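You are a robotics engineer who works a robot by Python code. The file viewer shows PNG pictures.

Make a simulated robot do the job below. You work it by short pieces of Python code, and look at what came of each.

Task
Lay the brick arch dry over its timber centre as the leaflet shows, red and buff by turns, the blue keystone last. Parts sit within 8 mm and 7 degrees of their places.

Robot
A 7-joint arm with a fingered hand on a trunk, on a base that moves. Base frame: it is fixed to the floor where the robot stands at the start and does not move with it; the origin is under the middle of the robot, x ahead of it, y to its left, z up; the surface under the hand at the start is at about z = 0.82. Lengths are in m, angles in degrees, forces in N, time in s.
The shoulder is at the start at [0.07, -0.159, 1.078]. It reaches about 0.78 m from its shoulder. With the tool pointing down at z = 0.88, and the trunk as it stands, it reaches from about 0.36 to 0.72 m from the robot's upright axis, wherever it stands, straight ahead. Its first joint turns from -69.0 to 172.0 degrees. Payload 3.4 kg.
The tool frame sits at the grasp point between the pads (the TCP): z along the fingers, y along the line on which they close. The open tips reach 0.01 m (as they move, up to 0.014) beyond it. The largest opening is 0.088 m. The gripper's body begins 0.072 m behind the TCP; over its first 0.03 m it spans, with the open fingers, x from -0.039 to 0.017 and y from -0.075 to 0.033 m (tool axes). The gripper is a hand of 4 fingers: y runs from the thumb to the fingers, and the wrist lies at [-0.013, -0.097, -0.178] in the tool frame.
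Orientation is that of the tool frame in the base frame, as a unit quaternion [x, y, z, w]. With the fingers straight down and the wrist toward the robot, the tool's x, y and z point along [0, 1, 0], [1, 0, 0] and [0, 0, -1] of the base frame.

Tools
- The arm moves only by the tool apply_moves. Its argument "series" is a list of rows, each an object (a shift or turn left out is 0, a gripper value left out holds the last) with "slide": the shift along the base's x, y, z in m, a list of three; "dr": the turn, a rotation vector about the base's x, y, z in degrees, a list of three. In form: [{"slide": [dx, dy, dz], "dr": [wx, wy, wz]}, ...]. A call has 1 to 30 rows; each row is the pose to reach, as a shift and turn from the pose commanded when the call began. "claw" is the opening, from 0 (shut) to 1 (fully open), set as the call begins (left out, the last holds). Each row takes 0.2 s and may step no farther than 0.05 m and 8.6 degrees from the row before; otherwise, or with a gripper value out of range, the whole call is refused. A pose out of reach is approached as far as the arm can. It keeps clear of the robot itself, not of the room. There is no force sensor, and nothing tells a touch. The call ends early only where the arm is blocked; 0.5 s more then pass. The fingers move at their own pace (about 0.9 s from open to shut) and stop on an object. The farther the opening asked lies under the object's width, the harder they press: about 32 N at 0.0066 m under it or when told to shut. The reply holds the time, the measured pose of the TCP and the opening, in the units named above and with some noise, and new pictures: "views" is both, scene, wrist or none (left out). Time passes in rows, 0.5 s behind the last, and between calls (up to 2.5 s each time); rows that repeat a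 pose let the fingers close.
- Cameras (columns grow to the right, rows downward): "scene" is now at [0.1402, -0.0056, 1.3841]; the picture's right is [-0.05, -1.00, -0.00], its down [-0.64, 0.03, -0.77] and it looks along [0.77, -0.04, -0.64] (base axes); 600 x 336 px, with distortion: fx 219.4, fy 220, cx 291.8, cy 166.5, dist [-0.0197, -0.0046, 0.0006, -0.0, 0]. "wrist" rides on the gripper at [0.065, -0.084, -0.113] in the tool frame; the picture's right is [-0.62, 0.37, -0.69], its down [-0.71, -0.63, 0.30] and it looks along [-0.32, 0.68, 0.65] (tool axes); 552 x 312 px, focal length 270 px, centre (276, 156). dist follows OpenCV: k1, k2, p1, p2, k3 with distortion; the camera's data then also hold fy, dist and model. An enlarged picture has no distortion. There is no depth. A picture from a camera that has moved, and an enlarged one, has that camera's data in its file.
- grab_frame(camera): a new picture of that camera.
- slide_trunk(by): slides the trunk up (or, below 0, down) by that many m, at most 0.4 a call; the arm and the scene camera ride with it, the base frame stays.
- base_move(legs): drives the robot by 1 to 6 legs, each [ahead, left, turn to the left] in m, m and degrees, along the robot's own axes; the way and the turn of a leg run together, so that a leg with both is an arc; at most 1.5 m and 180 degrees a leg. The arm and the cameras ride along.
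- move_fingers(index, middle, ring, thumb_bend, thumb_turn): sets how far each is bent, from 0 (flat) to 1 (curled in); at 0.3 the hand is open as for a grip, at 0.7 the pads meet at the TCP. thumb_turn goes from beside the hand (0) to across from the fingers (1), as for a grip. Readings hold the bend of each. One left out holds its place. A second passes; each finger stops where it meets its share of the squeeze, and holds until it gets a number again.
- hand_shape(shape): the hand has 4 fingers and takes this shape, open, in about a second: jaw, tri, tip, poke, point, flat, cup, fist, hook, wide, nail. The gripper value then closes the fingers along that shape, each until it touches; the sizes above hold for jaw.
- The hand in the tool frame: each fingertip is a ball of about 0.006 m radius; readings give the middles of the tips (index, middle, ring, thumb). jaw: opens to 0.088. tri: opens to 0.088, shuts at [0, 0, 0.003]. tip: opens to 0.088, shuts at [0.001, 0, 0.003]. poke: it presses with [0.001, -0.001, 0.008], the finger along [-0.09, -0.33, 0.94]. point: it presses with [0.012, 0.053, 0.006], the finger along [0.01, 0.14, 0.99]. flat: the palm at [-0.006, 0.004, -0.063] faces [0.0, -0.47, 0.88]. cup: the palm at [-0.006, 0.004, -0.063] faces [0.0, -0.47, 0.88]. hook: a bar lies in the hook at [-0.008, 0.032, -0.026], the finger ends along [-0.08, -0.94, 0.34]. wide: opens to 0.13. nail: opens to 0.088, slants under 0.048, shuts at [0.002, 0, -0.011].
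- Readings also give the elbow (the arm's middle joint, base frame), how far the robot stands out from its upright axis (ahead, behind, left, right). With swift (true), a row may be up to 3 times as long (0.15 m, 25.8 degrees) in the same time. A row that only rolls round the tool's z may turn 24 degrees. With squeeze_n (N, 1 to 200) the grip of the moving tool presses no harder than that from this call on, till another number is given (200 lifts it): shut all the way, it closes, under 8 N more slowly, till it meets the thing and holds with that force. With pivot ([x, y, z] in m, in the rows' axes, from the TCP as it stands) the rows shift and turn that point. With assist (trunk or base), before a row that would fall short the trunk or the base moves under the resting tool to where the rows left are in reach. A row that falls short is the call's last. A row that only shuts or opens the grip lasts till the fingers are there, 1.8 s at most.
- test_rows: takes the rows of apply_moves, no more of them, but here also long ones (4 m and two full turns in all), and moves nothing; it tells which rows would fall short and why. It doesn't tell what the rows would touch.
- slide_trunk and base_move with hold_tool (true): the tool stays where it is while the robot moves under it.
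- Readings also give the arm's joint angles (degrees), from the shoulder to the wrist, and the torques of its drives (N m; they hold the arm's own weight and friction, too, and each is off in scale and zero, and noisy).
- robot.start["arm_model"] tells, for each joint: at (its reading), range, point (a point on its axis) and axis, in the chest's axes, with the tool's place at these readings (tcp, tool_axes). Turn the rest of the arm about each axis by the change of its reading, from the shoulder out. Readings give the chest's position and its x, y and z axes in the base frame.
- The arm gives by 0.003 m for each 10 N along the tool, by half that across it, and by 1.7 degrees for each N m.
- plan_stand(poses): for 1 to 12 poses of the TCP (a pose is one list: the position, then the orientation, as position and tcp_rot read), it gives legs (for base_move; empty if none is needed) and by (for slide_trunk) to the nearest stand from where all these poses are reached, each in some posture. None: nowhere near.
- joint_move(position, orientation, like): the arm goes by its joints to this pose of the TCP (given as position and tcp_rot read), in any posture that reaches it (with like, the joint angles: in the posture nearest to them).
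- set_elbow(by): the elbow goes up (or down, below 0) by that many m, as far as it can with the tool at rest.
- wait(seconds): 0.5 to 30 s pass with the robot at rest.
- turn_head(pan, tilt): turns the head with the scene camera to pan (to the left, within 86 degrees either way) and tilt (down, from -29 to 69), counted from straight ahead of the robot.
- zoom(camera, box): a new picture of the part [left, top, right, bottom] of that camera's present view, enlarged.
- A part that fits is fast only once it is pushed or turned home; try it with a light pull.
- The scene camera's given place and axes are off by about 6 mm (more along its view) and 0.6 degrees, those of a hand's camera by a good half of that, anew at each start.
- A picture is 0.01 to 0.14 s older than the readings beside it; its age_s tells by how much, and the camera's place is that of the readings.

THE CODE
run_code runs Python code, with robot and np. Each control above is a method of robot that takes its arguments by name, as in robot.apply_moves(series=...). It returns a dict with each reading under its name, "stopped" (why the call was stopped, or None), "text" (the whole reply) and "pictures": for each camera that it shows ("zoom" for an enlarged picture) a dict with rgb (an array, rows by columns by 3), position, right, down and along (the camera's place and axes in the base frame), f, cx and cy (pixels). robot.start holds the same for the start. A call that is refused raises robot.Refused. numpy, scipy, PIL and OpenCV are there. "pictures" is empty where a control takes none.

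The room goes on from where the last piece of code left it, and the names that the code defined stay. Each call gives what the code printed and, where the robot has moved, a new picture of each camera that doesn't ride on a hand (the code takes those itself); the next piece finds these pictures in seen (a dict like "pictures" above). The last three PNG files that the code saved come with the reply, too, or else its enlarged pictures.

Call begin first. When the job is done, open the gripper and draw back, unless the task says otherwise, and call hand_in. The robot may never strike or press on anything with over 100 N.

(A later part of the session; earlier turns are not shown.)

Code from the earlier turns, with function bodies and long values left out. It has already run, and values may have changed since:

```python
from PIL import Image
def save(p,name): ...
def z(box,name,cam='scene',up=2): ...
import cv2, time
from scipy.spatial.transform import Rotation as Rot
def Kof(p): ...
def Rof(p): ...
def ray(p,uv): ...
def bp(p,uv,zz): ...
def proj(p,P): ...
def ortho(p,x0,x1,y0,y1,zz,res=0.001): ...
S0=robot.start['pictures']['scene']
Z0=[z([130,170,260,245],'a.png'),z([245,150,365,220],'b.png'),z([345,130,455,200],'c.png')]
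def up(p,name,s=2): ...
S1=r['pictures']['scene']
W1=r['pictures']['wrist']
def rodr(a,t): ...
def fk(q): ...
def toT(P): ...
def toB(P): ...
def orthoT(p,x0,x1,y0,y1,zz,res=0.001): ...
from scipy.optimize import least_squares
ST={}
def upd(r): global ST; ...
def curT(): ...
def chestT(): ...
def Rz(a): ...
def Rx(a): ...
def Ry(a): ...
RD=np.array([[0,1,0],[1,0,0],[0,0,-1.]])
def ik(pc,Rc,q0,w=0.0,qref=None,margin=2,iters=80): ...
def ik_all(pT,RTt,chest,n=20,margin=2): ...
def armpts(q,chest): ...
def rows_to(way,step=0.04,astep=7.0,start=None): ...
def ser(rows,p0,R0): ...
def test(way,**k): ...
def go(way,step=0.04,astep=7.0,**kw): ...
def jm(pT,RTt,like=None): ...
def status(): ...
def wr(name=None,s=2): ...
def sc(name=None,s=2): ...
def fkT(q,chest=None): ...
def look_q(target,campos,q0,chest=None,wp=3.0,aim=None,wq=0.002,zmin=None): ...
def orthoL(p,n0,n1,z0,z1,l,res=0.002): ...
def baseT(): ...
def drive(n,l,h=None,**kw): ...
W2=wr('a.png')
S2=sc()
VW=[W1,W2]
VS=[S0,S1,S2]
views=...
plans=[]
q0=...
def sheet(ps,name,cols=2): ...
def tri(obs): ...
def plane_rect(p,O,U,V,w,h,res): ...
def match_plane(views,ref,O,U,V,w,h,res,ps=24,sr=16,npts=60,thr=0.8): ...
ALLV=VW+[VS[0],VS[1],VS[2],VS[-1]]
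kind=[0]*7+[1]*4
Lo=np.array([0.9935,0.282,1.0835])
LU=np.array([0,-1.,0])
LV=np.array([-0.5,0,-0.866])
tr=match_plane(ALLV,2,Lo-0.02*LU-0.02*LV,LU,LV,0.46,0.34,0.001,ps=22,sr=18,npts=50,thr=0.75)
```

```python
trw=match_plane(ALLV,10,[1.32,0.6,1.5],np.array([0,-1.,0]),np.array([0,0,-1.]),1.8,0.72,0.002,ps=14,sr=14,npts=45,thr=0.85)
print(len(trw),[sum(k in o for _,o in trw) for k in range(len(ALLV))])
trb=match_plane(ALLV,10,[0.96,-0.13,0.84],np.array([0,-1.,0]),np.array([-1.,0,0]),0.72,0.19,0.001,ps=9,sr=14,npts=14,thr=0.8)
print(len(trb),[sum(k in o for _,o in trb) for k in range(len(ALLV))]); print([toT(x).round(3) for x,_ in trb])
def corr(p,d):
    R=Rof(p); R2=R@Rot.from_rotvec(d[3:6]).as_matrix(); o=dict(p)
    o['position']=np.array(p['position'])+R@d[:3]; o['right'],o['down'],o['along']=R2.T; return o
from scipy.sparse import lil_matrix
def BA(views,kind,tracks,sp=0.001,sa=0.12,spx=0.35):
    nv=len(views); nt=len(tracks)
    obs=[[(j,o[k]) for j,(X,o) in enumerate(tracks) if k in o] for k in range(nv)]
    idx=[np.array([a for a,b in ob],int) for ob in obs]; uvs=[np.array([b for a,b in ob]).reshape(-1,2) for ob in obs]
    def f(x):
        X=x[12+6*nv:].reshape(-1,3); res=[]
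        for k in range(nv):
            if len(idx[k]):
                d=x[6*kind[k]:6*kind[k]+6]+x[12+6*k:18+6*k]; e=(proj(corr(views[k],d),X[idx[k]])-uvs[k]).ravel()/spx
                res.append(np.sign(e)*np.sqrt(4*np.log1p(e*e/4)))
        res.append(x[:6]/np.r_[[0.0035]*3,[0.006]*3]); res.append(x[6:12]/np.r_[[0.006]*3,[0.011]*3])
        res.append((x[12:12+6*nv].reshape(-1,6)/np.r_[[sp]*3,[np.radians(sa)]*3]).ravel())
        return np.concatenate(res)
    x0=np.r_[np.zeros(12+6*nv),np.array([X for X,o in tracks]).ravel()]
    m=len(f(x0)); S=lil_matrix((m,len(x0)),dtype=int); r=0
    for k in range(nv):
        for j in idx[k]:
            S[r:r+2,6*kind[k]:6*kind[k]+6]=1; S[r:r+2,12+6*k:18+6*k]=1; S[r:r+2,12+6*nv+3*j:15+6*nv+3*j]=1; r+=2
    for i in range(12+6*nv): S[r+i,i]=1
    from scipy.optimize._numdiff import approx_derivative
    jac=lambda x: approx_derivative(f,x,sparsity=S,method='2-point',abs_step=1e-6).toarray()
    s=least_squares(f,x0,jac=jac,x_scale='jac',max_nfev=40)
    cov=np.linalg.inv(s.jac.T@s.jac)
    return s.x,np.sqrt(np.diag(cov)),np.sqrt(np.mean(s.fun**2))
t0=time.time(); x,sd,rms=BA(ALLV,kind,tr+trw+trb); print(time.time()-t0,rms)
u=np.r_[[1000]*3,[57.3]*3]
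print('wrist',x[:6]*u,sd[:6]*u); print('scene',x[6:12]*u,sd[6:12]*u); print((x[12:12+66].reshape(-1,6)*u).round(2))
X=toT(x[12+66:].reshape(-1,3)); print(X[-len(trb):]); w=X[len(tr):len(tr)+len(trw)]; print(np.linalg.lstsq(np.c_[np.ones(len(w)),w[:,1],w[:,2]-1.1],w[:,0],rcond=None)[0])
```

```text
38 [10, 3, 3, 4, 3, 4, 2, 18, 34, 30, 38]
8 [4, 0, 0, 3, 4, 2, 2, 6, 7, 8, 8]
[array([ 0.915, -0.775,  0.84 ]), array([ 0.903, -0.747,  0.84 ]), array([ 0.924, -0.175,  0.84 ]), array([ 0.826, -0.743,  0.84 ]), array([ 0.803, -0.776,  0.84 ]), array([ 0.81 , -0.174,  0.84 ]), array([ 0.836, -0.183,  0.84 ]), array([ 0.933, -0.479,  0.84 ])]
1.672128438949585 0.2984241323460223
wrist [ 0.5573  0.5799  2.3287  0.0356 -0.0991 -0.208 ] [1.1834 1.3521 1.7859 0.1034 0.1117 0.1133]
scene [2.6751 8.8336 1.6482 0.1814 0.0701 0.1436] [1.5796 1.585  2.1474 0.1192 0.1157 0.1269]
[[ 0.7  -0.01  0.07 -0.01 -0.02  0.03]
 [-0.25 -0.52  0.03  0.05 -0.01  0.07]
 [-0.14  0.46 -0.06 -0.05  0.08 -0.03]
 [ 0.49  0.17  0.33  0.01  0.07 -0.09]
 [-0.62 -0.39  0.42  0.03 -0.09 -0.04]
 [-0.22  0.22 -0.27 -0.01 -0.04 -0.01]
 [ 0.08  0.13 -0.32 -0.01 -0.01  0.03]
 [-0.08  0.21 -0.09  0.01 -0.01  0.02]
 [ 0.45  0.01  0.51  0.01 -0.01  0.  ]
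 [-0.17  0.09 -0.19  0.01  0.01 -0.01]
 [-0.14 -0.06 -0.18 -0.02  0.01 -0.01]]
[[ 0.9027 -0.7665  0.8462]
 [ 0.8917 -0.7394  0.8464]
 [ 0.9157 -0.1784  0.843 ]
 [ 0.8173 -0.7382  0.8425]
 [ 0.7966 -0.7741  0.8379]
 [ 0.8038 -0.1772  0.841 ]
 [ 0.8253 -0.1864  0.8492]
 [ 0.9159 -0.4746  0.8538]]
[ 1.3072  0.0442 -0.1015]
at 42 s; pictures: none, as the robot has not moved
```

```python
DW=x[:6].copy(); DS=x[6:12].copy()
def cw(p): return corr(p,DW)
def cs(p): return corr(p,DS)
print('feet',toT(bp(cs(S0),[[215,324],[158,333],[403,262],[443,261]],0)))
print('table corners',toT(bp(cs(VS[1]),[[121,293]],0.82)))
q,p,R,c,cost=look_q([0.3,-0.2,0.85],[0.30,-0.85,1.0],[130,79,-54,53,15,-108,-14],aim=[-0.35,-0.2,1],zmin=0.98); print(q,p,c,cost); print(armpts(q,chestT()))
r=robot.turn_head(pan=0,tilt=69); upd(r); Sd=sc('a.png')
r=robot.turn_head(pan=60,tilt=60); upd(r); Sl=sc('b.png')
upd(robot.turn_head(pan=0,tilt=45))
```

```text
feet [[ 0.5844  0.2525  0.    ]
 [ 0.6243  0.5414  0.    ]
 [ 0.5829 -0.9262  0.    ]
 [ 0.5091 -1.182   0.    ]]
table corners [[0.5308 0.2999 0.82  ]]
[ 124.984    80.7353  -89.0967   68.6311   12.0278 -109.        7.7771] [ 0.2762 -0.6159  1.029 ] [ 0.3207 -0.7631  1.0132] 0.044812214563219516
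[[ 0.43   -0.2906  1.2082]
 [ 0.4301 -0.3573  1.2081]
 [ 0.4412 -0.4402  1.2157]
 [ 0.4443 -0.638   1.217 ]
 [ 0.3911 -0.7103  1.1781]
 [ 0.2529 -0.8116  1.0775]
 [ 0.2505 -0.7586  1.0627]
 [ 0.2762 -0.6159  1.029 ]]
at 47 s; pictures: scene, a.png, b.png
```

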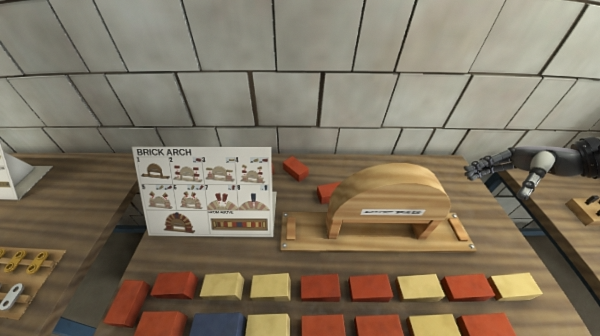

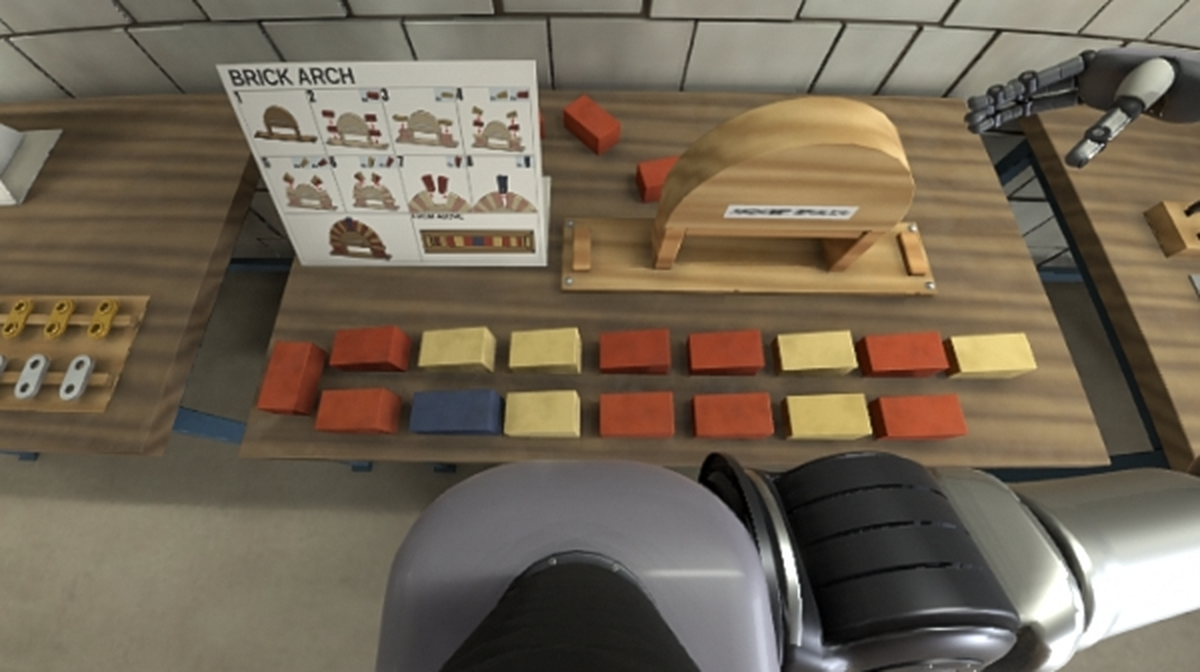

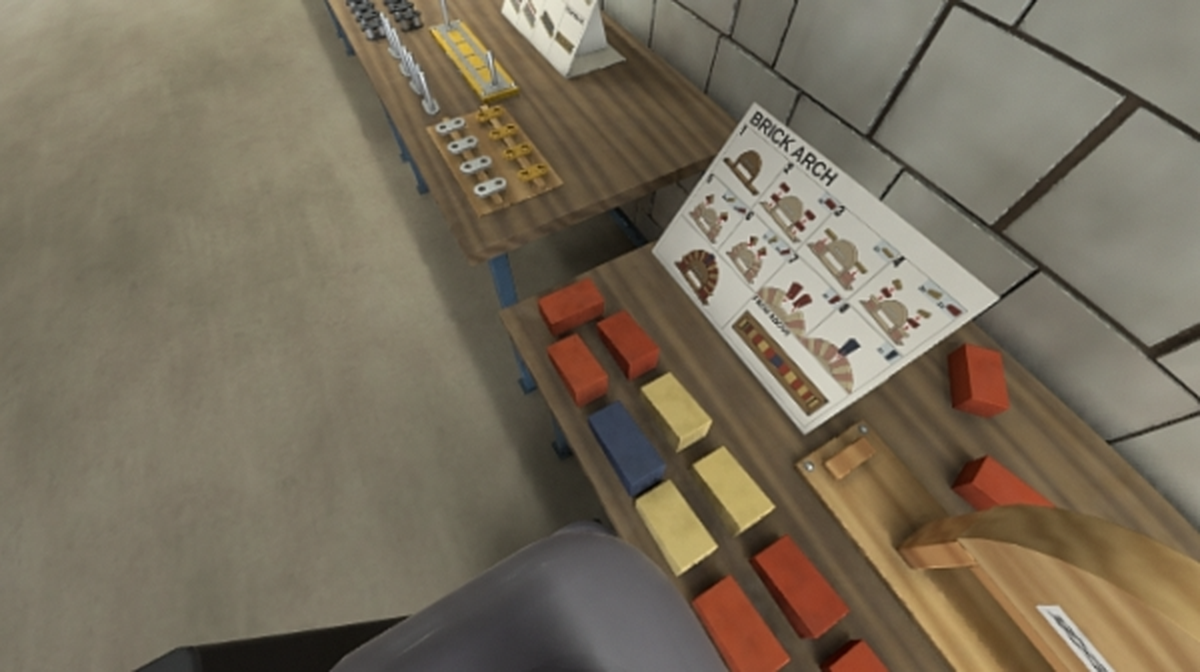

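```python
p0,R0=curT()
way=[([0.45,-0.68,1.2],Rot.from_rotvec(0.5*Rot.from_matrix(R@R0.T).as_rotvec()).as_matrix()@R0),(p+[0,-0.03,0],R)]
print(test(way))
```

```text
would fall short: row 9, 10, 11, 12, 13, 14 (row 9: joint 6 at its end (1 is at the shoulder); short by 0.032 m and 7.0 degrees; another posture of the arm reaches the last pose; with assist the robot looks for a place from which the rows are in reach)
fingertips at the last pose, as now bent (base frame): [[0.385, -0.546, 0.997], [0.376, -0.544, 1.007], [0.367, -0.546, 1.018], [0.458, -0.573, 1.058]]
at 47 s; pictures: scene
```

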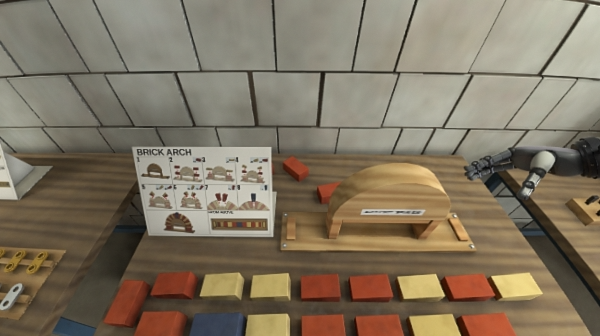

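```python
r=jm(p,R,q); status(); Wc=wr('a.png')
Image.fromarray(orthoL(cw(Wc),0.0,0.8,0.3,1.3,-0.2,0.0012)).save('b.png'); print(toT(Wc['position']),r['stands out'])
```

```text
tcp [ 0.2758 -0.6162  1.0292] rotvec vs RD [  68.5  110.  -117.5] gap 0.0876 q [118.5, 80.5, -84.3, 69.0, 13.3, -108.8, 6.7] chest [ 0.3591 -0.201   1.2082] hd 0.0 elbow [ 0.4482 -0.638   1.2173]
[ 0.3181 -0.763   1.0133] [0.249, 0.254, 0.243, 0.662]
at 51 s; pictures: scene, a.png, b.png
```

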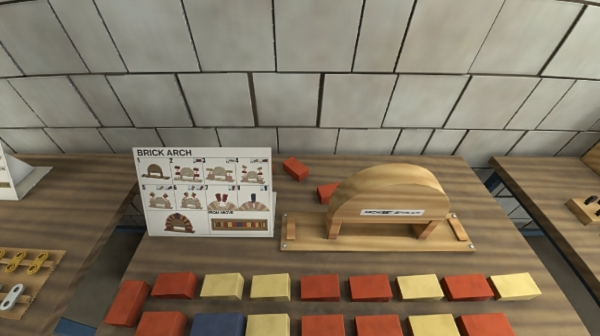

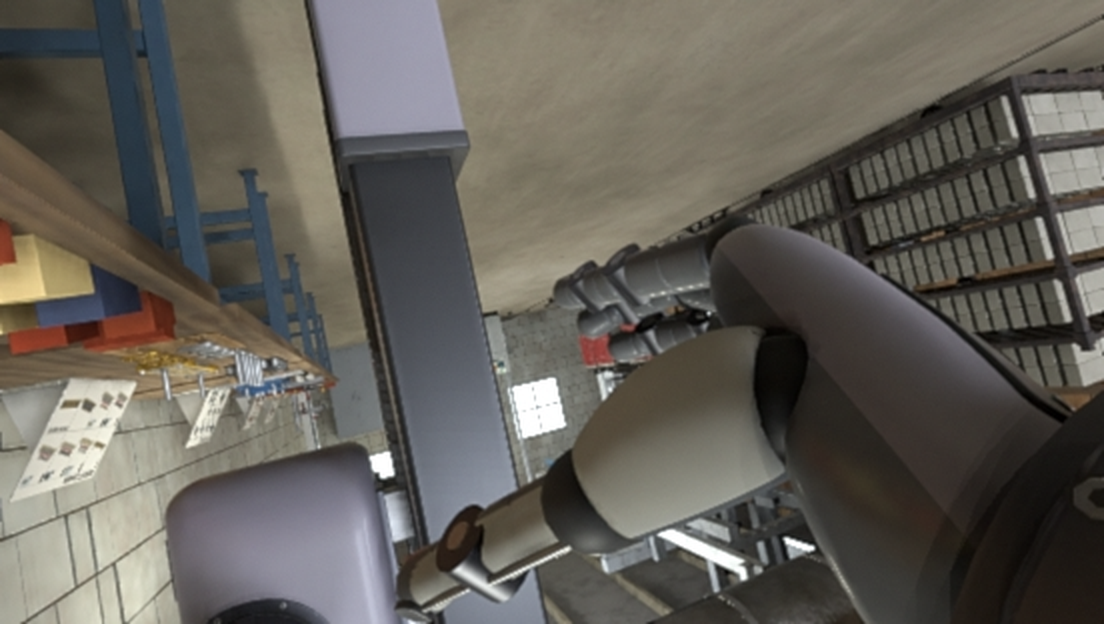

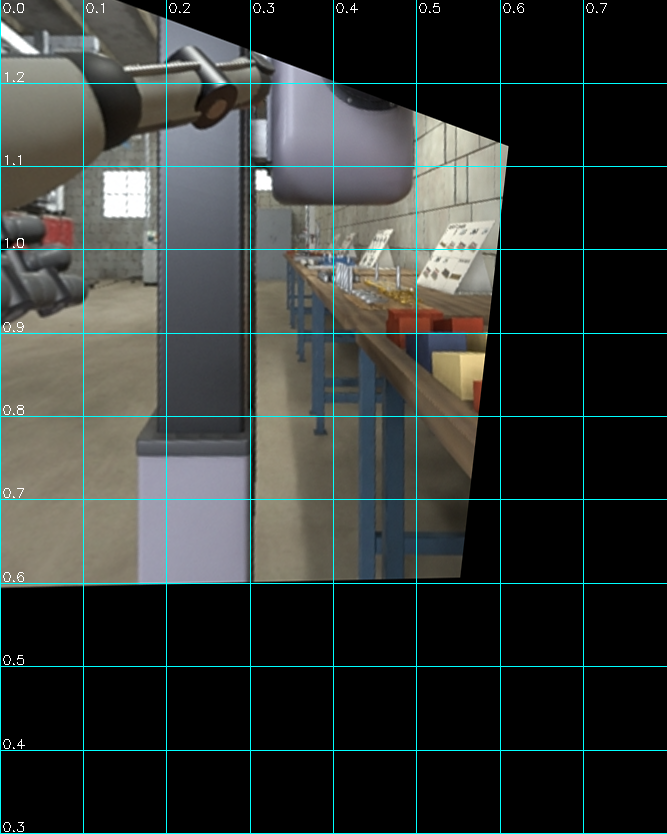

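```python
def zs(box,cam='scene'):
    p=robot.zoom(camera=cam,box=[float(b) for b in box])['pictures']['zoom']; p['st']=ST
    return cs(p) if cam=='scene' else cw(p)
def zat(PT,half=45,cam='scene',base=None):
    b=base if base is not None else (cs(sc()) if cam=='scene' else cw(wr()))
    u,v=proj(b,toB(PT))[0]; H,W=b['rgb'].shape[:2]; hv=half*H/W
    u=np.clip(u,half,W-half); v=np.clip(v,hv,H-hv)
    return zs([u-half,v-hv,u+half,v+hv],cam)
FACES=[(0,1,2,3),(7,6,5,4),(0,4,5,1),(1,5,6,2),(2,6,7,3),(3,7,4,0)]
def prism(poly,w):  # poly in (u,z); returns local verts (u,v,z)
    poly=np.array(poly,float); return np.array([[a,s*w/2,b] for s in(-1,1) for a,b in poly])
def wedge(Ls,t0,al,w):
    a=np.radians(al); t1=t0+2*Ls*np.sin(a); d=np.array([-np.sin(a),np.cos(a)])
    A=np.array([-Ls/2,0]);B=np.array([Ls/2,0]); return prism([A,B,B+t1*d,A+t0*d],w)
def boxv(L,w,h): return prism([[-L/2,0],[L/2,0],[L/2,h],[-L/2,h]],w)
def place(V,n,l,zz,yaw,pitch=0,roll=0): # yaw 0: u toward -l (right), v toward +n ; pitch>0 lifts the +u end
    return V@PR(yaw,pitch,roll).T+[n,l,zz]
def PR(yaw,pitch=0,roll=0): return Rz(yaw-90)@Ry(-pitch)@Rx(roll)
def planes(V):
    c=V.mean(0); N=[];D=[]
    for f in FACES:
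        n=np.cross(V[f[2]]-V[f[0]],V[f[3]]-V[f[1]]); n/=np.linalg.norm(n)
        if n@(V[f[0]]-c)<0: n=-n
        N.append(n); D.append(n@V[f[0]])
    return np.array(N),np.array(D)
EDG={}
for fi,f in enumerate(FACES):
    for i in range(4): EDG.setdefault(tuple(sorted((f[i],f[(i+1)%4]))),[]).append(fi)
def occl(o,P,N,D,grow=0.002):
    d=P-o; den=d@N.T; num=(D+grow)-o@N.T
    with np.errstate(divide='ignore',invalid='ignore'): t=num/den
    tin=np.where(den<0,t,-np.inf).max(1); tout=np.where(den>0,t,np.inf).min(1)
    return (tin<tout)&(tin<0.995)&(tout>0)
def vis_samples(V,p,others=(),ns=12):
    o=toT(p['position']); N,D=planes(V); fv=(N@o-D)/np.linalg.norm(V.mean(0)-o); S=[]
    for (a,b),fs in EDG.items():
        v=fv[fs]
        if v.max()>0.03 and not (0<v.min()<0.06 and (N[fs[int(np.argmin(v))]]@(V.mean(0)-o))<0 and False):
            for t in np.linspace(0.12,0.88,ns): S.append((a,b,t,v.min()<=0))
    S=np.array(S,float); a=S[:,0].astype(int);b=S[:,1].astype(int);t=S[:,2:3]; P=V[a]*(1-t)+V[b]*t
    ok=np.ones(len(P),bool)
    for No,Do in others: ok&=~occl(o,P,No,Do)
    ok&=((toB(P)-p['position'])@p['along'])>0.03
    return a[ok],b[ok],t[ok]
from scipy.ndimage import map_coordinates
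def prep(p):
    if 'lab' not in p:
        im=cv2.GaussianBlur(np.asarray(p['rgb']).astype('float32')/255,(0,0),0.8); p['lab']=np.sqrt(np.clip(im,0,1))*255
    return p['lab']
def edge_obs(V,p,others,rng_m,thr=1.5):
    a,b,t=vis_samples(V,p,others)
    if len(a)==0: return None
    P=V[a]*(1-t)+V[b]*t; uv=proj(p,toB(P)); d=proj(p,toB(P+0.01*(V[b]-V[a])))-uv; d/=np.linalg.norm(d,axis=1,keepdims=True)+1e-12; nr=np.c_[-d[:,1],d[:,0]]
    dep=np.linalg.norm(V.mean(0)-toT(p['position'])); ppm=p['f']/dep; r=max(2.0,rng_m*ppm); im=prep(p); H,W=im.shape[:2]
    ss=np.arange(-r-1,r+1.01,0.5); Q=uv[:,None]+ss[None,:,None]*nr[:,None]
    prof=0
    for o in(-1.5,0,1.5):
        Qo=Q+o*d[:,None]; prof=prof+np.stack([map_coordinates(im[...,c],[Qo[...,1]-0.5*p.get('hp',0),Qo[...,0]-0.5*p.get('hp',0)],order=1,mode='nearest') for c in range(3)],-1)/3
    g=np.linalg.norm(prof[:,2:]-prof[:,:-2],axis=2); s2=ss[1:-1]; gw=g*np.exp(-0.5*(s2/r)**2)
    i=gw.argmax(1); k=np.arange(len(i)); ok=(i>0)&(i<len(s2)-1)&(g[k,i]>thr)&(uv[:,0]>r)&(uv[:,0]<W-r)&(uv[:,1]>r)&(uv[:,1]<H-r)
    if 'mask' in p: ok&=p['mask'][np.clip(uv[:,1].astype(int),0,H-1),np.clip(uv[:,0].astype(int),0,W-1)]>0
    i=np.clip(i,1,len(s2)-2); dd=0.5*(g[k,i-1]-g[k,i+1])/(g[k,i-1]-2*g[k,i]+g[k,i+1]-1e-9); s=s2[i]+0.5*np.clip(dd,-1,1)
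    return a[ok],b[ok],t[ok],(uv+s[:,None]*nr)[ok],nr[ok],ppm,np.minimum(1,g[k,i][ok]/6)
def fit(model,x0,views,others=(),sig=None,ranges=(0.008,0.005,0.003,0.0015,0.0015),verbose=False):
    x0=np.array(x0,float); x=x0.copy(); oth=[planes(o) for o in others]
    for rg in ranges:
        Vs=model(x); Vs=Vs if isinstance(Vs,list) else [Vs]; pl=[planes(V) for V in Vs]
        ob=[(j,p,edge_obs(V,p,oth+pl[:j]+pl[j+1:],rg)) for j,V in enumerate(Vs) for p in views]; ob=[o for o in ob if o[2] is not None and len(o[2][0])]
        def f(x):
            Vs=model(x); Vs=Vs if isinstance(Vs,list) else [Vs]; res=[]
            for j,p,(a,b,t,uv,nr,ppm,w) in ob:
                V=Vs[j]; e=((proj(p,toB(V[a]*(1-t)+V[b]*t))-uv)*nr).sum(1)/ppm/(rg*0.3); res.append(w*np.sign(e)*np.sqrt(np.log1p(e*e)))
            if sig is not None: res.append((x-x0)/np.array(sig))
            return np.concatenate(res)
        s=least_squares(f,x,x_scale='jac',max_nfev=15); x=s.x
    fit.rms=np.sqrt(np.mean(s.fun**2)); fit.n=len(s.fun)
    return x
def draw(p,Vs,s=1,col=(0,255,0),occ=True):
    im=np.asarray(p['rgb']).astype('uint8').copy()
    if s!=1: im=cv2.resize(im,None,fx=s,fy=s,interpolation=cv2.INTER_CUBIC)
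    pl=[planes(V) for V in Vs]
    for j,V in enumerate(Vs):
        a,b,t=vis_samples(V,p,pl[:j]+pl[j+1:] if occ else [],ns=10)
        if len(a)==0: continue
        for u in proj(p,toB(V[a]*(1-t)+V[b]*t)):
            if np.abs(u).max()<5000: cv2.circle(im,(int(round(((u[0]+0.5)*s-0.5)*16)),int(round(((u[1]+0.5)*s-0.5)*16))),16,col,-1,cv2.LINE_AA,4)
    return im
upd(robot.turn_head(pan=0,tilt=69)); b=cs(sc())
ZA=[zat([0.64,l,0.85],75,base=b) for l in (0.17,-0.05,-0.3,-0.55,-0.78)]+[zat([0.87,l,0.88],60,base=b) for l in (-0.27,-0.68)]+[zat([0.87,-0.48,1.0],90,base=b)]
LB=[0.135,-0.005,-0.14,-0.278,-0.416,-0.554,-0.692,-0.83]
W0=wedge(0.11,0.034,6,0.06)
Vs=[place(W0,0.68,l,0.82,0) for l in LB]+[place(W0,0.585,l,0.82,0) for l in LB[:-1]]
sheet([draw(p,Vs) for p in ZA]+[draw(cs(p),Vs) for p in Z0[1:]],'a.png')
```

```text
at 52 s; pictures: scene, a.png
```

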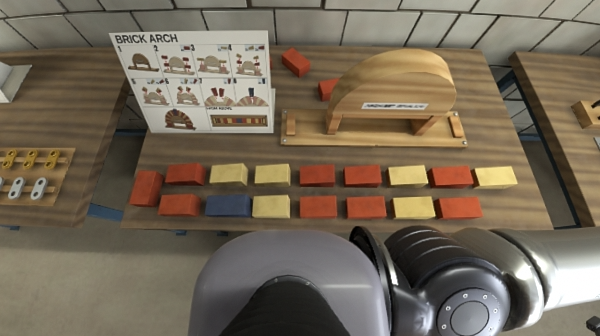

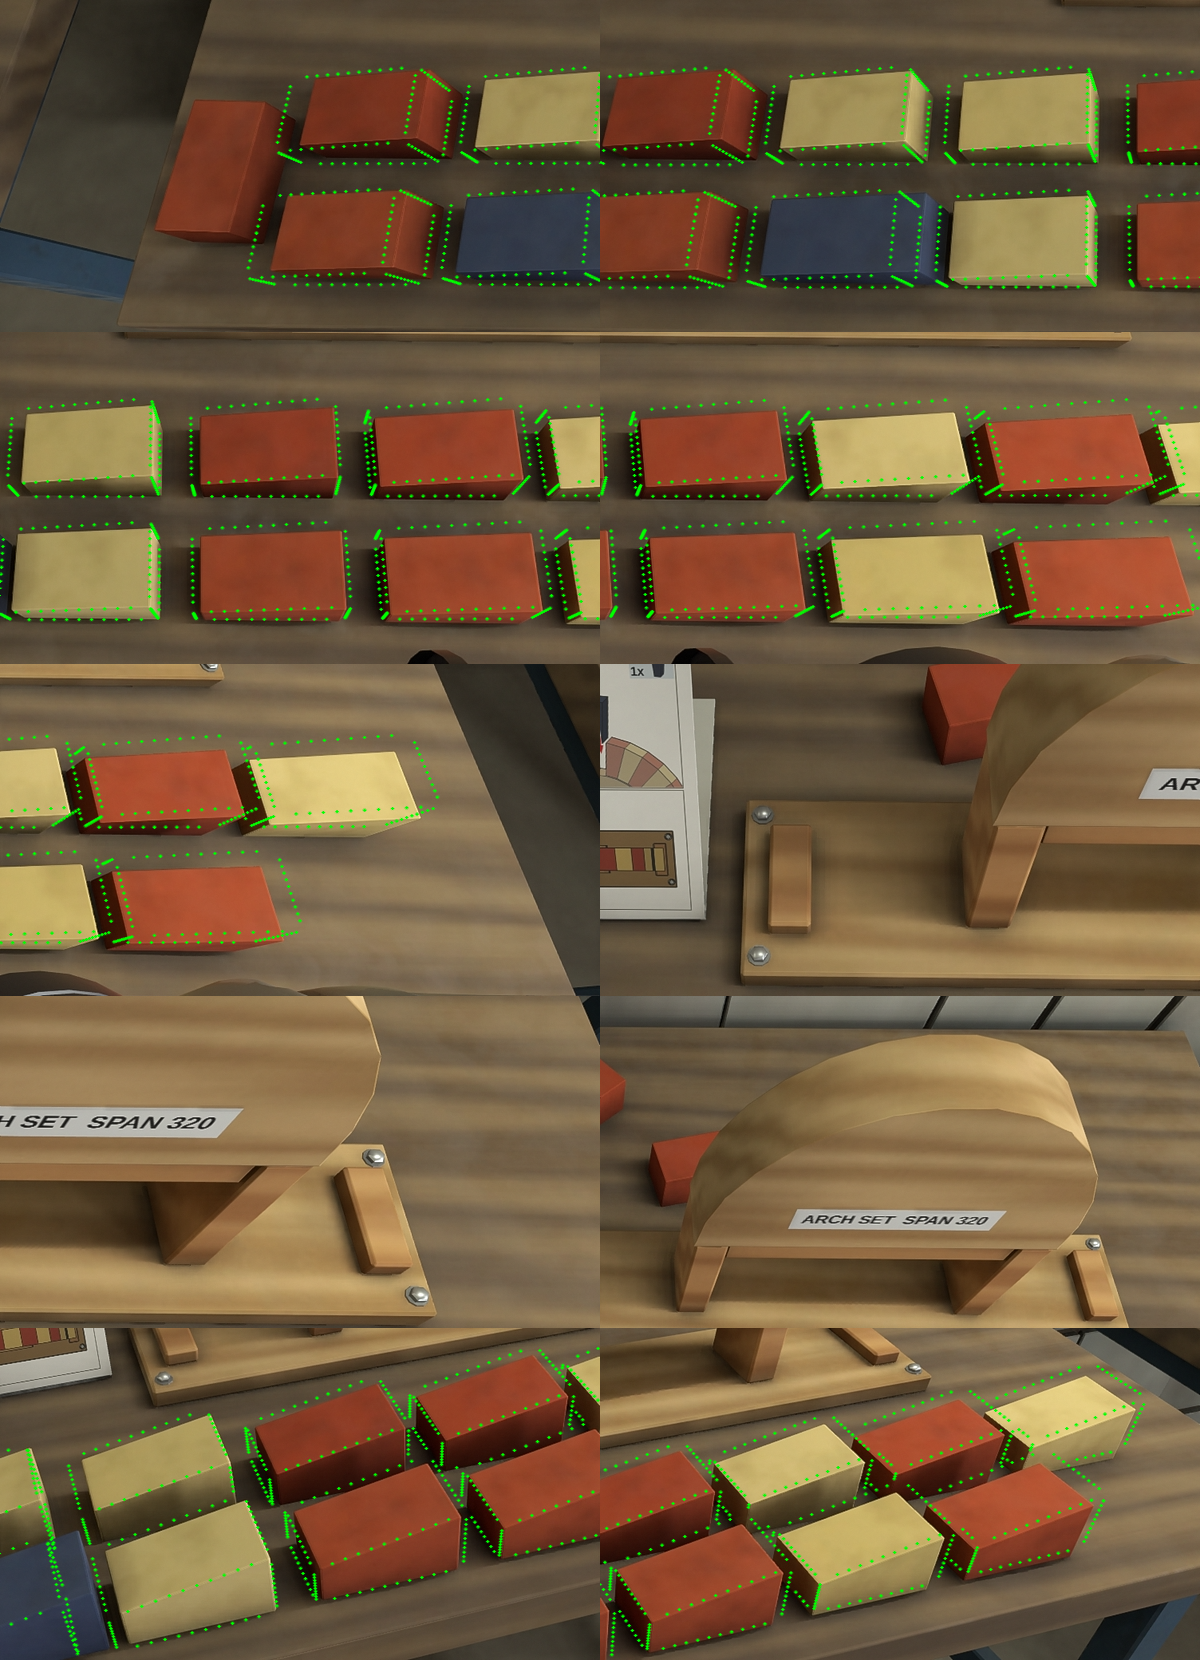

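```python
def chk(cam,box):
    b=robot.grab_frame(camera=cam)['pictures'][cam]; zp=robot.zoom(camera=cam,box=box)['pictures']['zoom']
    H,W=zp['rgb'].shape[:2]; uu,vv=np.meshgrid(np.arange(W),np.arange(H)); v=ray(zp,np.c_[uu.ravel(),vv.ravel()])
    uv=proj(b,np.array(b['position'])+v).astype('float32').reshape(H,W,2)
    g1=cv2.remap(cv2.cvtColor(b['rgb'],cv2.COLOR_RGB2GRAY),uv[...,0],uv[...,1],cv2.INTER_CUBIC).astype('float32'); s=zp['f']/b['f']
    g2=cv2.GaussianBlur(cv2.cvtColor(zp['rgb'],cv2.COLOR_RGB2GRAY).astype('float32'),(0,0),s*0.5)
    M=np.eye(2,3,dtype='float32'); cc,M=cv2.findTransformECC(g1,g2,M,cv2.MOTION_TRANSLATION); print(cam,'scale',s,'shift in zoom px',M[:,2],cc,zp['cx'],zp['cy'])
chk('scene',[150,50,270,130]); chk('scene',[300,150,420,220]); chk('scene',[240,130,360,200]); chk('wrist',[20,100,140,200])
```

```text
scene scale 4.056061987237921 shift in zoom px [1.342  1.4803] 0.9883957199137399 636.7 479.7
scene scale 4.719690063810392 shift in zoom px [2.279  2.3966] 0.9904035458135324 -24.6 78.2
scene scale 4.737921604375569 shift in zoom px [1.3252 2.0832] 0.9848641395928776 260.8 173.1
wrist scale 3.1197626992955136 shift in zoom px [0.9819 1.054 ] 0.9894535472659148 861.1 174.7
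at 52 s; pictures: 110_zoom.png, 112_zoom.png, 114_zoom.png
```

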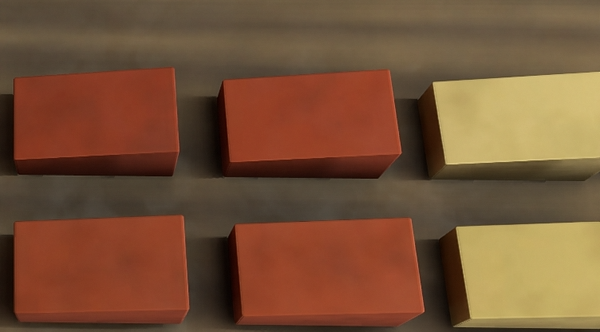

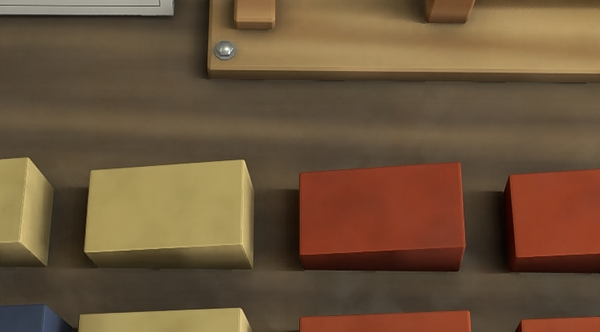

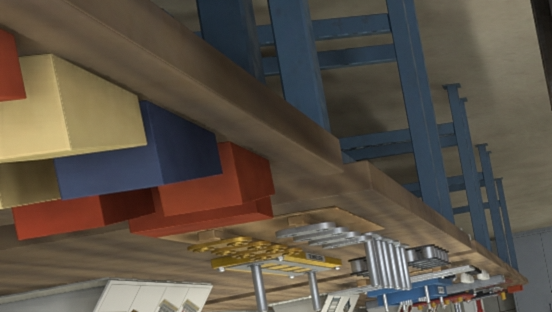

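```python
def Kof(p):
    return np.array([[p['f'],0,p['cx']-0.5],[0,p.get('fy',p['f']),p['cy']-0.5],[0,0,1.]]), np.array(p.get('dist',np.zeros(5)),float)
def corr(p,d):
    raw=p.get('raw',p); R=Rof(raw); R2=R@Rot.from_rotvec(d[3:6]).as_matrix(); o=dict(p); o['raw']=raw
    o['position']=np.array(raw['position'])+R@d[:3]; o['right'],o['down'],o['along']=R2.T; return o
def uncorr(p,d):
    R2=Rof(p); R=R2@Rot.from_rotvec(-d[3:6]).as_matrix(); o=dict(p); o['position']=np.array(p['position'])-R@d[:3]; o['right'],o['down'],o['along']=R.T; return o
ZA=[uncorr(p,DS) for p in ZA]
x,sd,rms=BA(ALLV,kind,tr+trw+trb); print('wrist',x[:6]*u,sd[:6]*u); print('scene',x[6:12]*u,sd[6:12]*u)
DW=x[:6].copy(); DS=x[6:12].copy()
r=jm([0.72,-0.55,1.28],RD,[150,70,65,100,-70,-90,25]); status()
vs=[cs(p) for p in ZA[:5]+Z0]
LF=[0.128,None,-0.142,-0.278,-0.416,-0.554,-0.692]; LB=[0.128,-0.008,-0.142,-0.278,-0.416,-0.554,-0.692,-0.828]
init=[[0.678+0.008*l,l,0] for l in LB]+[[0.584+0.008*l,l,0] for l in LF if l is not None]
def mod(x): 
    Wd=wedge(*x[:4]); return [place(Wd,x[5+3*i],x[6+3*i],x[4],x[7+3*i]) for i in range(14)]
t0=time.time(); xw=fit(mod,np.r_[0.105,0.034,6,0.056,0.82,np.ravel(init)],vs,others=[place(wedge(0.12,0.034,6,0.056),0.584,-0.02,0.82,0)],ranges=(0.006,0.004,0.002,0.0015)); print(time.time()-t0,xw[:5],fit.rms); print(xw[5:].reshape(-1,3))
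sheet([draw(p,mod(xw)) for p in vs],'a.png')
```

```text
wrist [ 0.1857  0.0107  2.1683  0.0753 -0.1405 -0.2129] [1.1831 1.3517 1.7859 0.1034 0.1116 0.1133]
scene [ 2.0238  7.6714  1.0857  0.2281 -0.0044  0.1297] [1.579  1.587  2.148  0.1192 0.1156 0.1269]
tcp [ 0.7203 -0.55    1.2793] rotvec vs RD [-0.1 -0.1  0. ] gap 0.0876 q [155.5, 89.5, 76.8, 109.9, -84.7, -104.4, 21.1] chest [ 0.3603 -0.1997  1.2091] hd 0.0 elbow [ 0.4496 -0.6344  1.2332]
37.37946581840515 [0.1009 0.0327 6.2039 0.0552 0.8225] 0.7988872500616805
[[ 0.6824  0.1233 -0.8297]
 [ 0.6806 -0.0109 -0.9507]
 [ 0.6788 -0.1451 -1.0759]
 [ 0.6771 -0.2788 -0.8883]
 [ 0.6753 -0.4132 -0.7059]
 [ 0.6734 -0.5473 -0.864 ]
 [ 0.6717 -0.6813 -0.6177]
 [ 0.6699 -0.815  -0.9398]
 [ 0.588   0.1246 -0.8113]
 [ 0.5844 -0.1438 -1.004 ]
 [ 0.5827 -0.2775 -0.749 ]
 [ 0.5808 -0.4116 -0.7654]
 [ 0.5791 -0.546  -0.9562]
 [ 0.5774 -0.6799 -0.7819]]
at 57 s; pictures: scene, a.png
```

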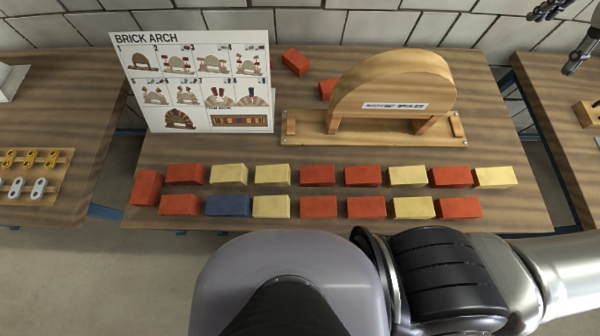

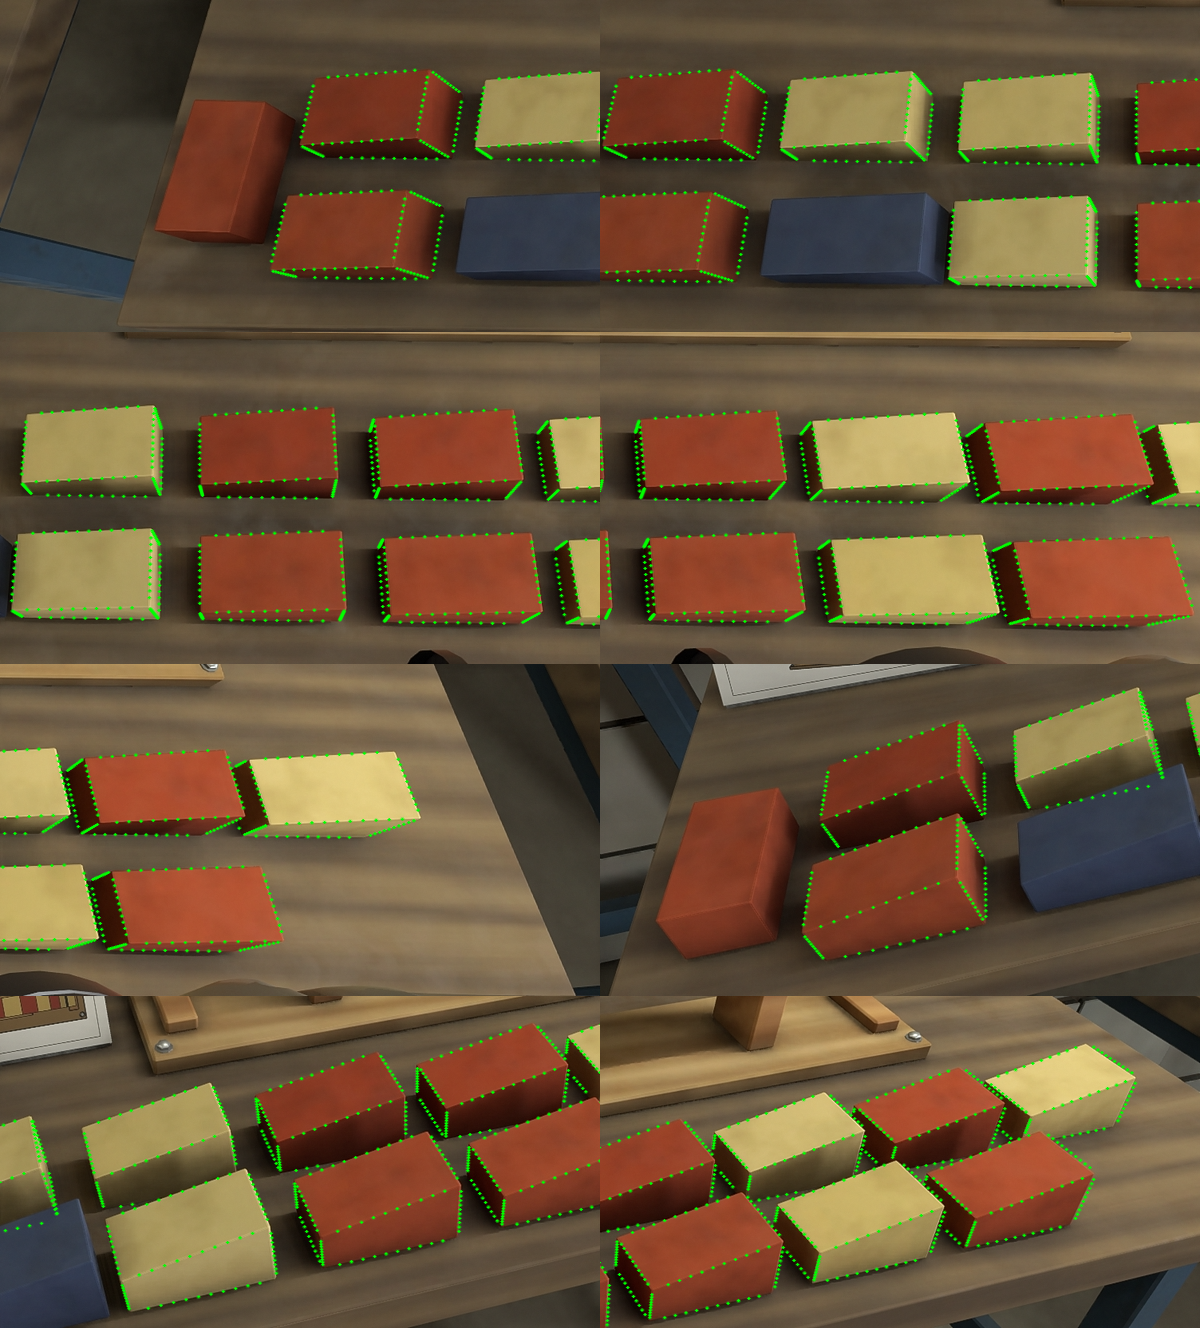

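```python
oldB=toB(np.c_[xw[5:].reshape(-1,3)[:,:2],np.zeros(14)])
TH=np.radians(12.84); RT=Rot.from_euler('z',TH).as_matrix()
WP=toT(oldB)[:,:2]; print(WP)
upd(robot.turn_head(pan=0,tilt=55))
print(drive(0.44,-0.25,0))
views=[([0.87,-0.70,0.84],[0.78,-0.80,1.25]),([0.87,-0.68,0.84],[0.70,-0.60,1.30]),([0.87,-0.48,1.0],[0.85,-0.48,1.40]),([0.87,-0.25,0.85],[0.72,-0.20,1.30]),([1.1,-0.25,0.84],[0.98,-0.25,1.36]),([1.1,0.05,0.88],[1.02,-0.28,1.32]),([1.14,0.1,0.84],[0.99,-0.10,1.36])]
plans=[]; q0=ST['joint angles']
for t,c in views:
    q,p,R,cc,cost=look_q(t,c,q0,zmin=1.17,aim=[-0.45,-0.1,1]); print(q.round(0),p,cc,round(cost,4)); plans.append((p,R,t)); q0=q
```

```text
[[ 0.6807  0.1323]
 [ 0.6807 -0.0018]
 [ 0.6807 -0.1361]
 [ 0.6807 -0.2698]
 [ 0.6807 -0.4042]
 [ 0.6806 -0.5383]
 [ 0.6807 -0.6723]
 [ 0.6807 -0.806 ]
 [ 0.5863  0.1324]
 [ 0.5863 -0.136 ]
 [ 0.5863 -0.2697]
 [ 0.5862 -0.4038]
 [ 0.5863 -0.5383]
 [ 0.5864 -0.6722]]
[ 0.4395 -0.2487  0.0636]
[ 148.   87.   65.   54.  -95. -109.   12.] [ 0.7674 -0.821   1.1683] [ 0.7779 -0.7841  1.3181] 0.0298
[ 149.   99.   73.  109.  -98. -109.   -7.] [ 0.7785 -0.6885  1.194 ] [ 0.7072 -0.6039  1.302 ] 0.0074
[ 136.   60.   75.   82.  -75. -109.   15.] [ 0.8756 -0.5487  1.2609] [ 0.8432 -0.4811  1.3961] 0.0072
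[129.  24.  85. 108. -75. -89.  21.] [ 0.8291 -0.2355  1.196 ] [ 0.7222 -0.2011  1.3022] 0.0052
[122.  23.  77.  63. -77. -90.  44.] [ 1.0119 -0.3232  1.2254] [ 0.9728 -0.2525  1.3573] 0.0058
[104.  28.  89.  59. -61. -71.  46.] [ 1.0398 -0.2558  1.1705] [ 1.0202 -0.279   1.3221] 0.0023
[114.   2.  82.  48. -69. -74.  58.] [ 1.0265 -0.1225  1.2097] [ 0.9865 -0.1042  1.358 ] 0.0025
at 60 s; pictures: scene
```

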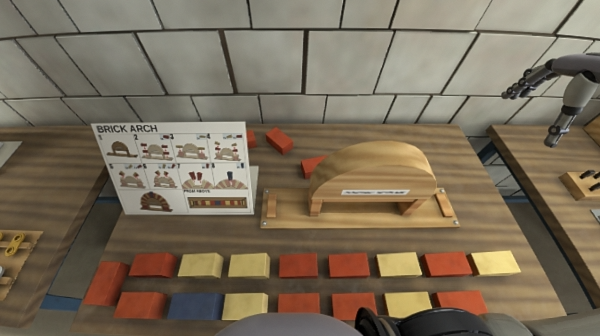

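```python
HM=np.full((312,552),255,'uint8'); cv2.fillPoly(HM,[np.array([[268,135],[360,100],[450,130],[552,190],[552,312],[190,312],[195,280],[270,220],[285,185]])],0)
VW2=[];VZ2=[]
for i,(p,R,t) in enumerate(plans):
    tt=test([(p,R)])
    if not tt.startswith('every'): print(i,tt[:200]); continue
    go([(p,R)]); upd(robot.wait(seconds=0.5)); w=wr(); w['mask']=HM; VW2.append(w); VZ2.append(zat(t,110,'wrist',cw(w))); status()
sheet([a for pr in zip(VW2,VZ2) for a in pr][:8],'a.png'); sheet([a for pr in zip(VW2,VZ2) for a in pr][8:],'b.png')
```

```text
tcp [ 0.7668 -0.8205  1.1688] rotvec vs RD [ 23.4  24.  -38.6] gap 0.0876 q [146.4, 87.9, 67.4, 55.7, -96.3, -109.9, 11.9] chest [ 0.4391 -0.2514  1.209 ] hd 0.1 elbow [ 0.541  -0.6865  1.2312]
tcp [ 0.7767 -0.6894  1.1912] rotvec vs RD [-15.4  13.2   8.6] gap 0.0876 q [150.4, 99.4, 71.9, 109.6, -98.8, -109.4, -7.1] chest [ 0.4391 -0.2511  1.209 ] hd 0.1 elbow [ 0.5085 -0.6883  1.187 ]
tcp [ 0.8777 -0.5506  1.2623] rotvec vs RD [-3.3 28.1  7.2] gap 0.0876 q [141.0, 58.4, 66.8, 81.2, -71.5, -106.6, 13.4] chest [ 0.4404 -0.2499  1.2086] hd 0.1 elbow [ 0.6257 -0.6312  1.3313]
tcp [ 0.8312 -0.234   1.1957] rotvec vs RD [-32.4  15.   53.7] gap 0.0876 q [135.4, 22.7, 78.1, 107.9, -70.0, -83.7, 19.1] chest [ 0.4413 -0.2482  1.209 ] hd 0.1 elbow [ 0.7021 -0.49    1.3936]
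tcp [ 1.0122 -0.323   1.2265] rotvec vs RD [ 1.6 18.2 -6.4] gap 0.0876 q [128.2, 21.7, 65.4, 63.7, -67.5, -84.4, 43.2] chest [ 0.4417 -0.2484  1.209 ] hd 0.1 elbow [ 0.7293 -0.4877  1.364 ]
tcp [ 1.0376 -0.2552  1.17  ] rotvec vs RD [38.5 26.8 -3.2] gap 0.0876 q [108.7, 28.2, 78.8, 60.9, -52.4, -67.1, 44.3] chest [ 0.4414 -0.2481  1.2101] hd 0.1 elbow [ 0.758  -0.5154  1.2905]
tcp [ 1.0267 -0.1213  1.2098] rotvec vs RD [23.9 18.2 -4.9] gap 0.0876 q [118.5, 2.1, 73.2, 48.9, -59.8, -69.8, 57.4] chest [ 0.4401 -0.2476  1.2087] hd 0.1 elbow [ 0.7619 -0.3889  1.3377]
at 79 s; pictures: scene, a.png, b.png
```

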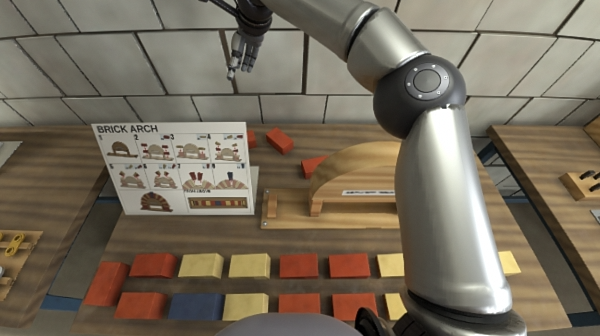

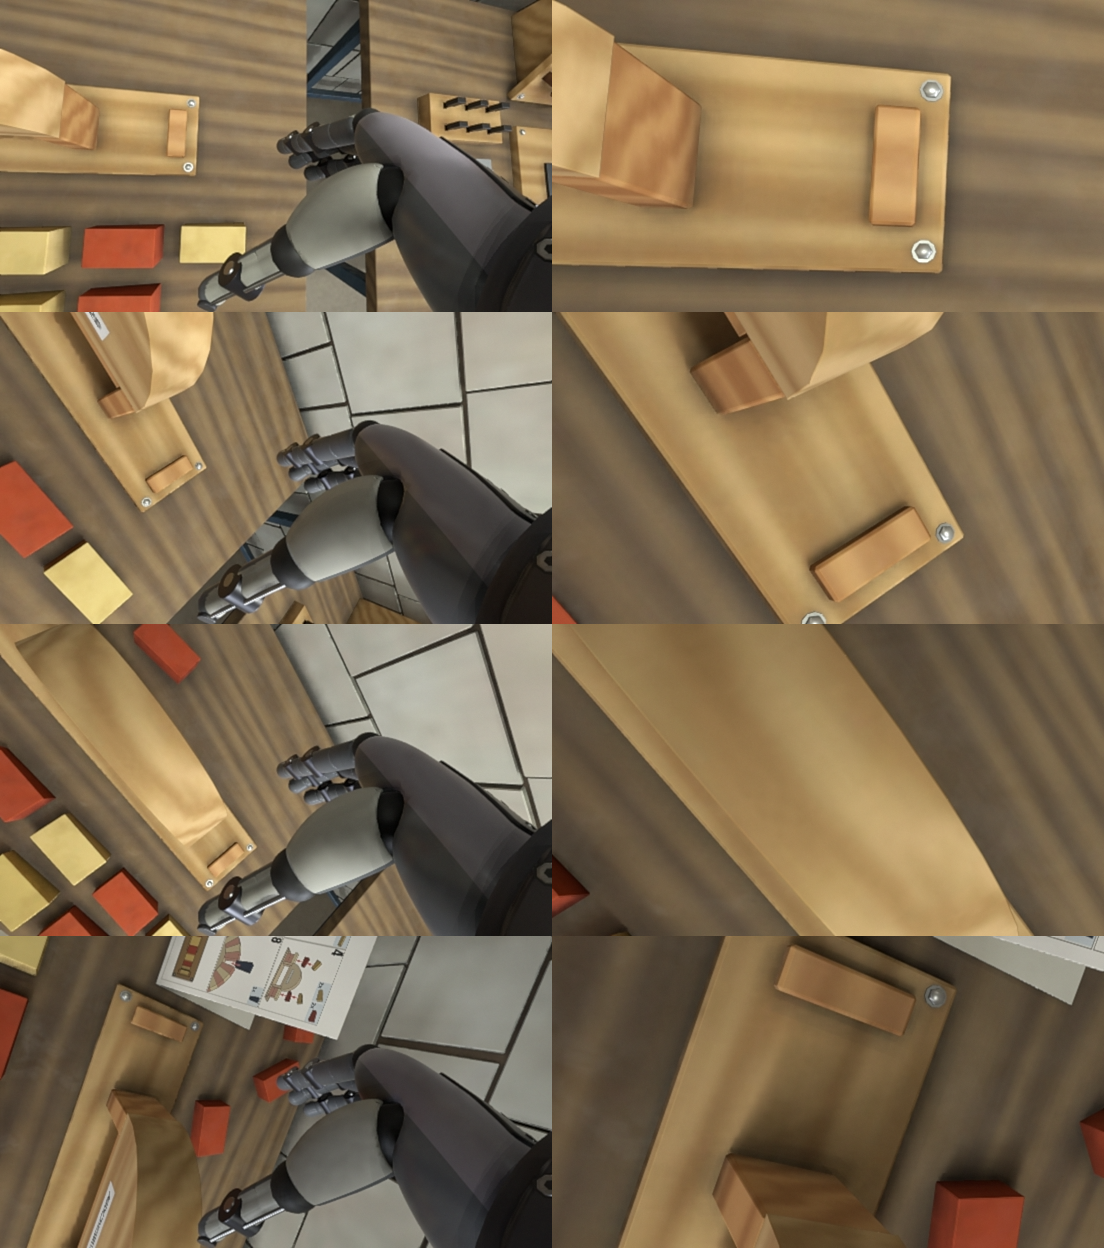

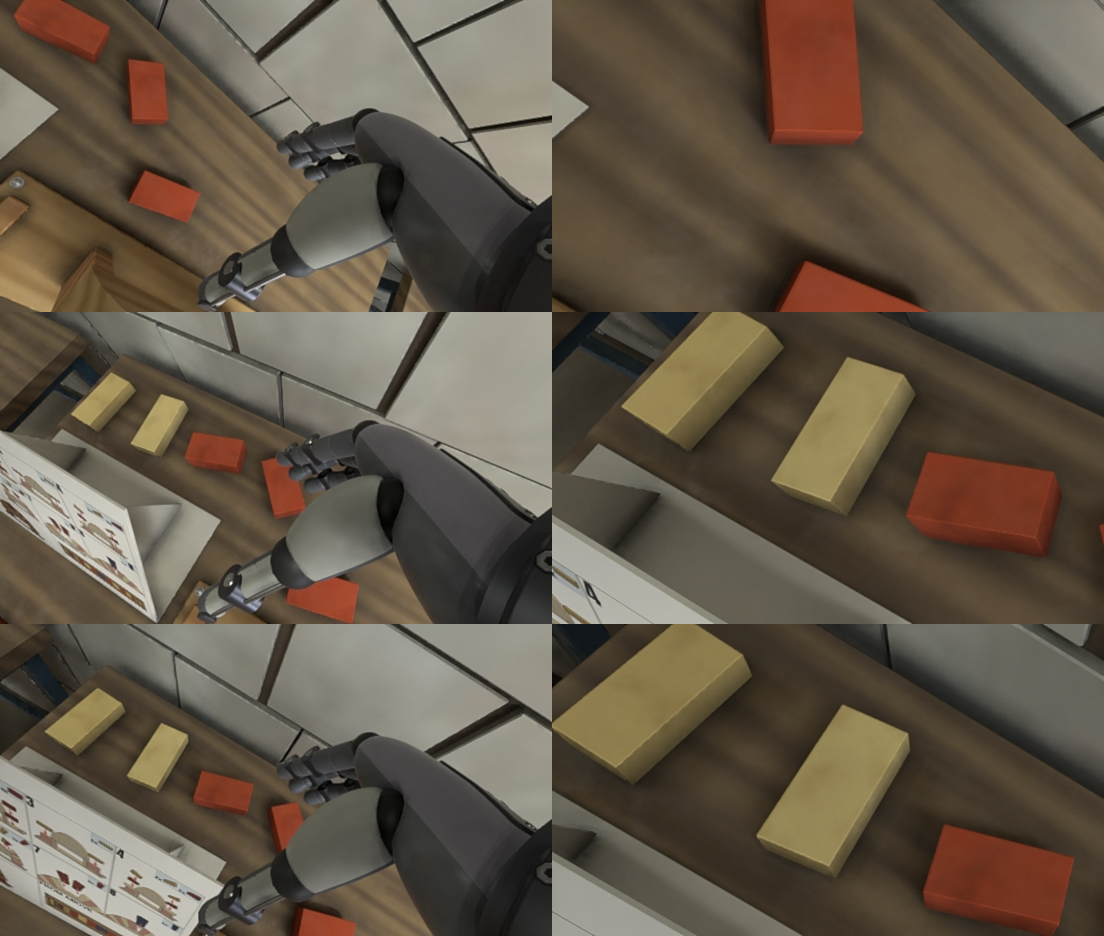

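```python
def orthoN(p,l0,l1,z0,z1,n,res=0.0006,grid=0.05):
    ls=np.arange(l1,l0,-res); zs=np.arange(z1,z0,-res)
    Z,L=np.meshgrid(zs,ls,indexing='ij'); P=toB(np.c_[np.full(L.size,n),L.ravel(),Z.ravel()])
    uv=proj(p,P).astype('float32').reshape(len(zs),len(ls),2)
    im=cv2.remap(np.asarray(p['rgb']).astype('uint8'),uv[...,0],uv[...,1],cv2.INTER_CUBIC)
    if grid:
      for x in np.arange(np.ceil(z0/grid)*grid,z1,grid):
        i=int(round((z1-x)/res)); cv2.line(im,(0,i),(len(ls),i),(0,255,255),1); cv2.putText(im,'%.2f'%x,(2,i-2),0,0.45,(255,255,255),1)
      for y in np.arange(np.ceil(l0/grid)*grid,l1,grid):
        j=int(round((l1-y)/res)); cv2.line(im,(j,0),(j,len(zs)),(0,255,255),1); cv2.putText(im,'%.2f'%y,(j+2,12),0,0.45,(255,255,255),1)
    return im
Image.fromarray(orthoN(cs(ZA[7]),-0.8,-0.13,0.8,1.15,0.83)).save('a.png')
sheet([orthoT(cw(VZ2[0]),0.78,0.96,-0.81,-0.55,0.838,0.0005),orthoT(cw(VZ2[3]),0.78,0.96,-0.38,-0.12,0.838,0.0005)],'b.png')
Image.fromarray(orthoT(cw(VW2[6]),0.95,1.3,-0.45,0.35,0.855,0.0007)).save('c.png')
```

```text
at 79 s; pictures: a.png, b.png, c.png
```

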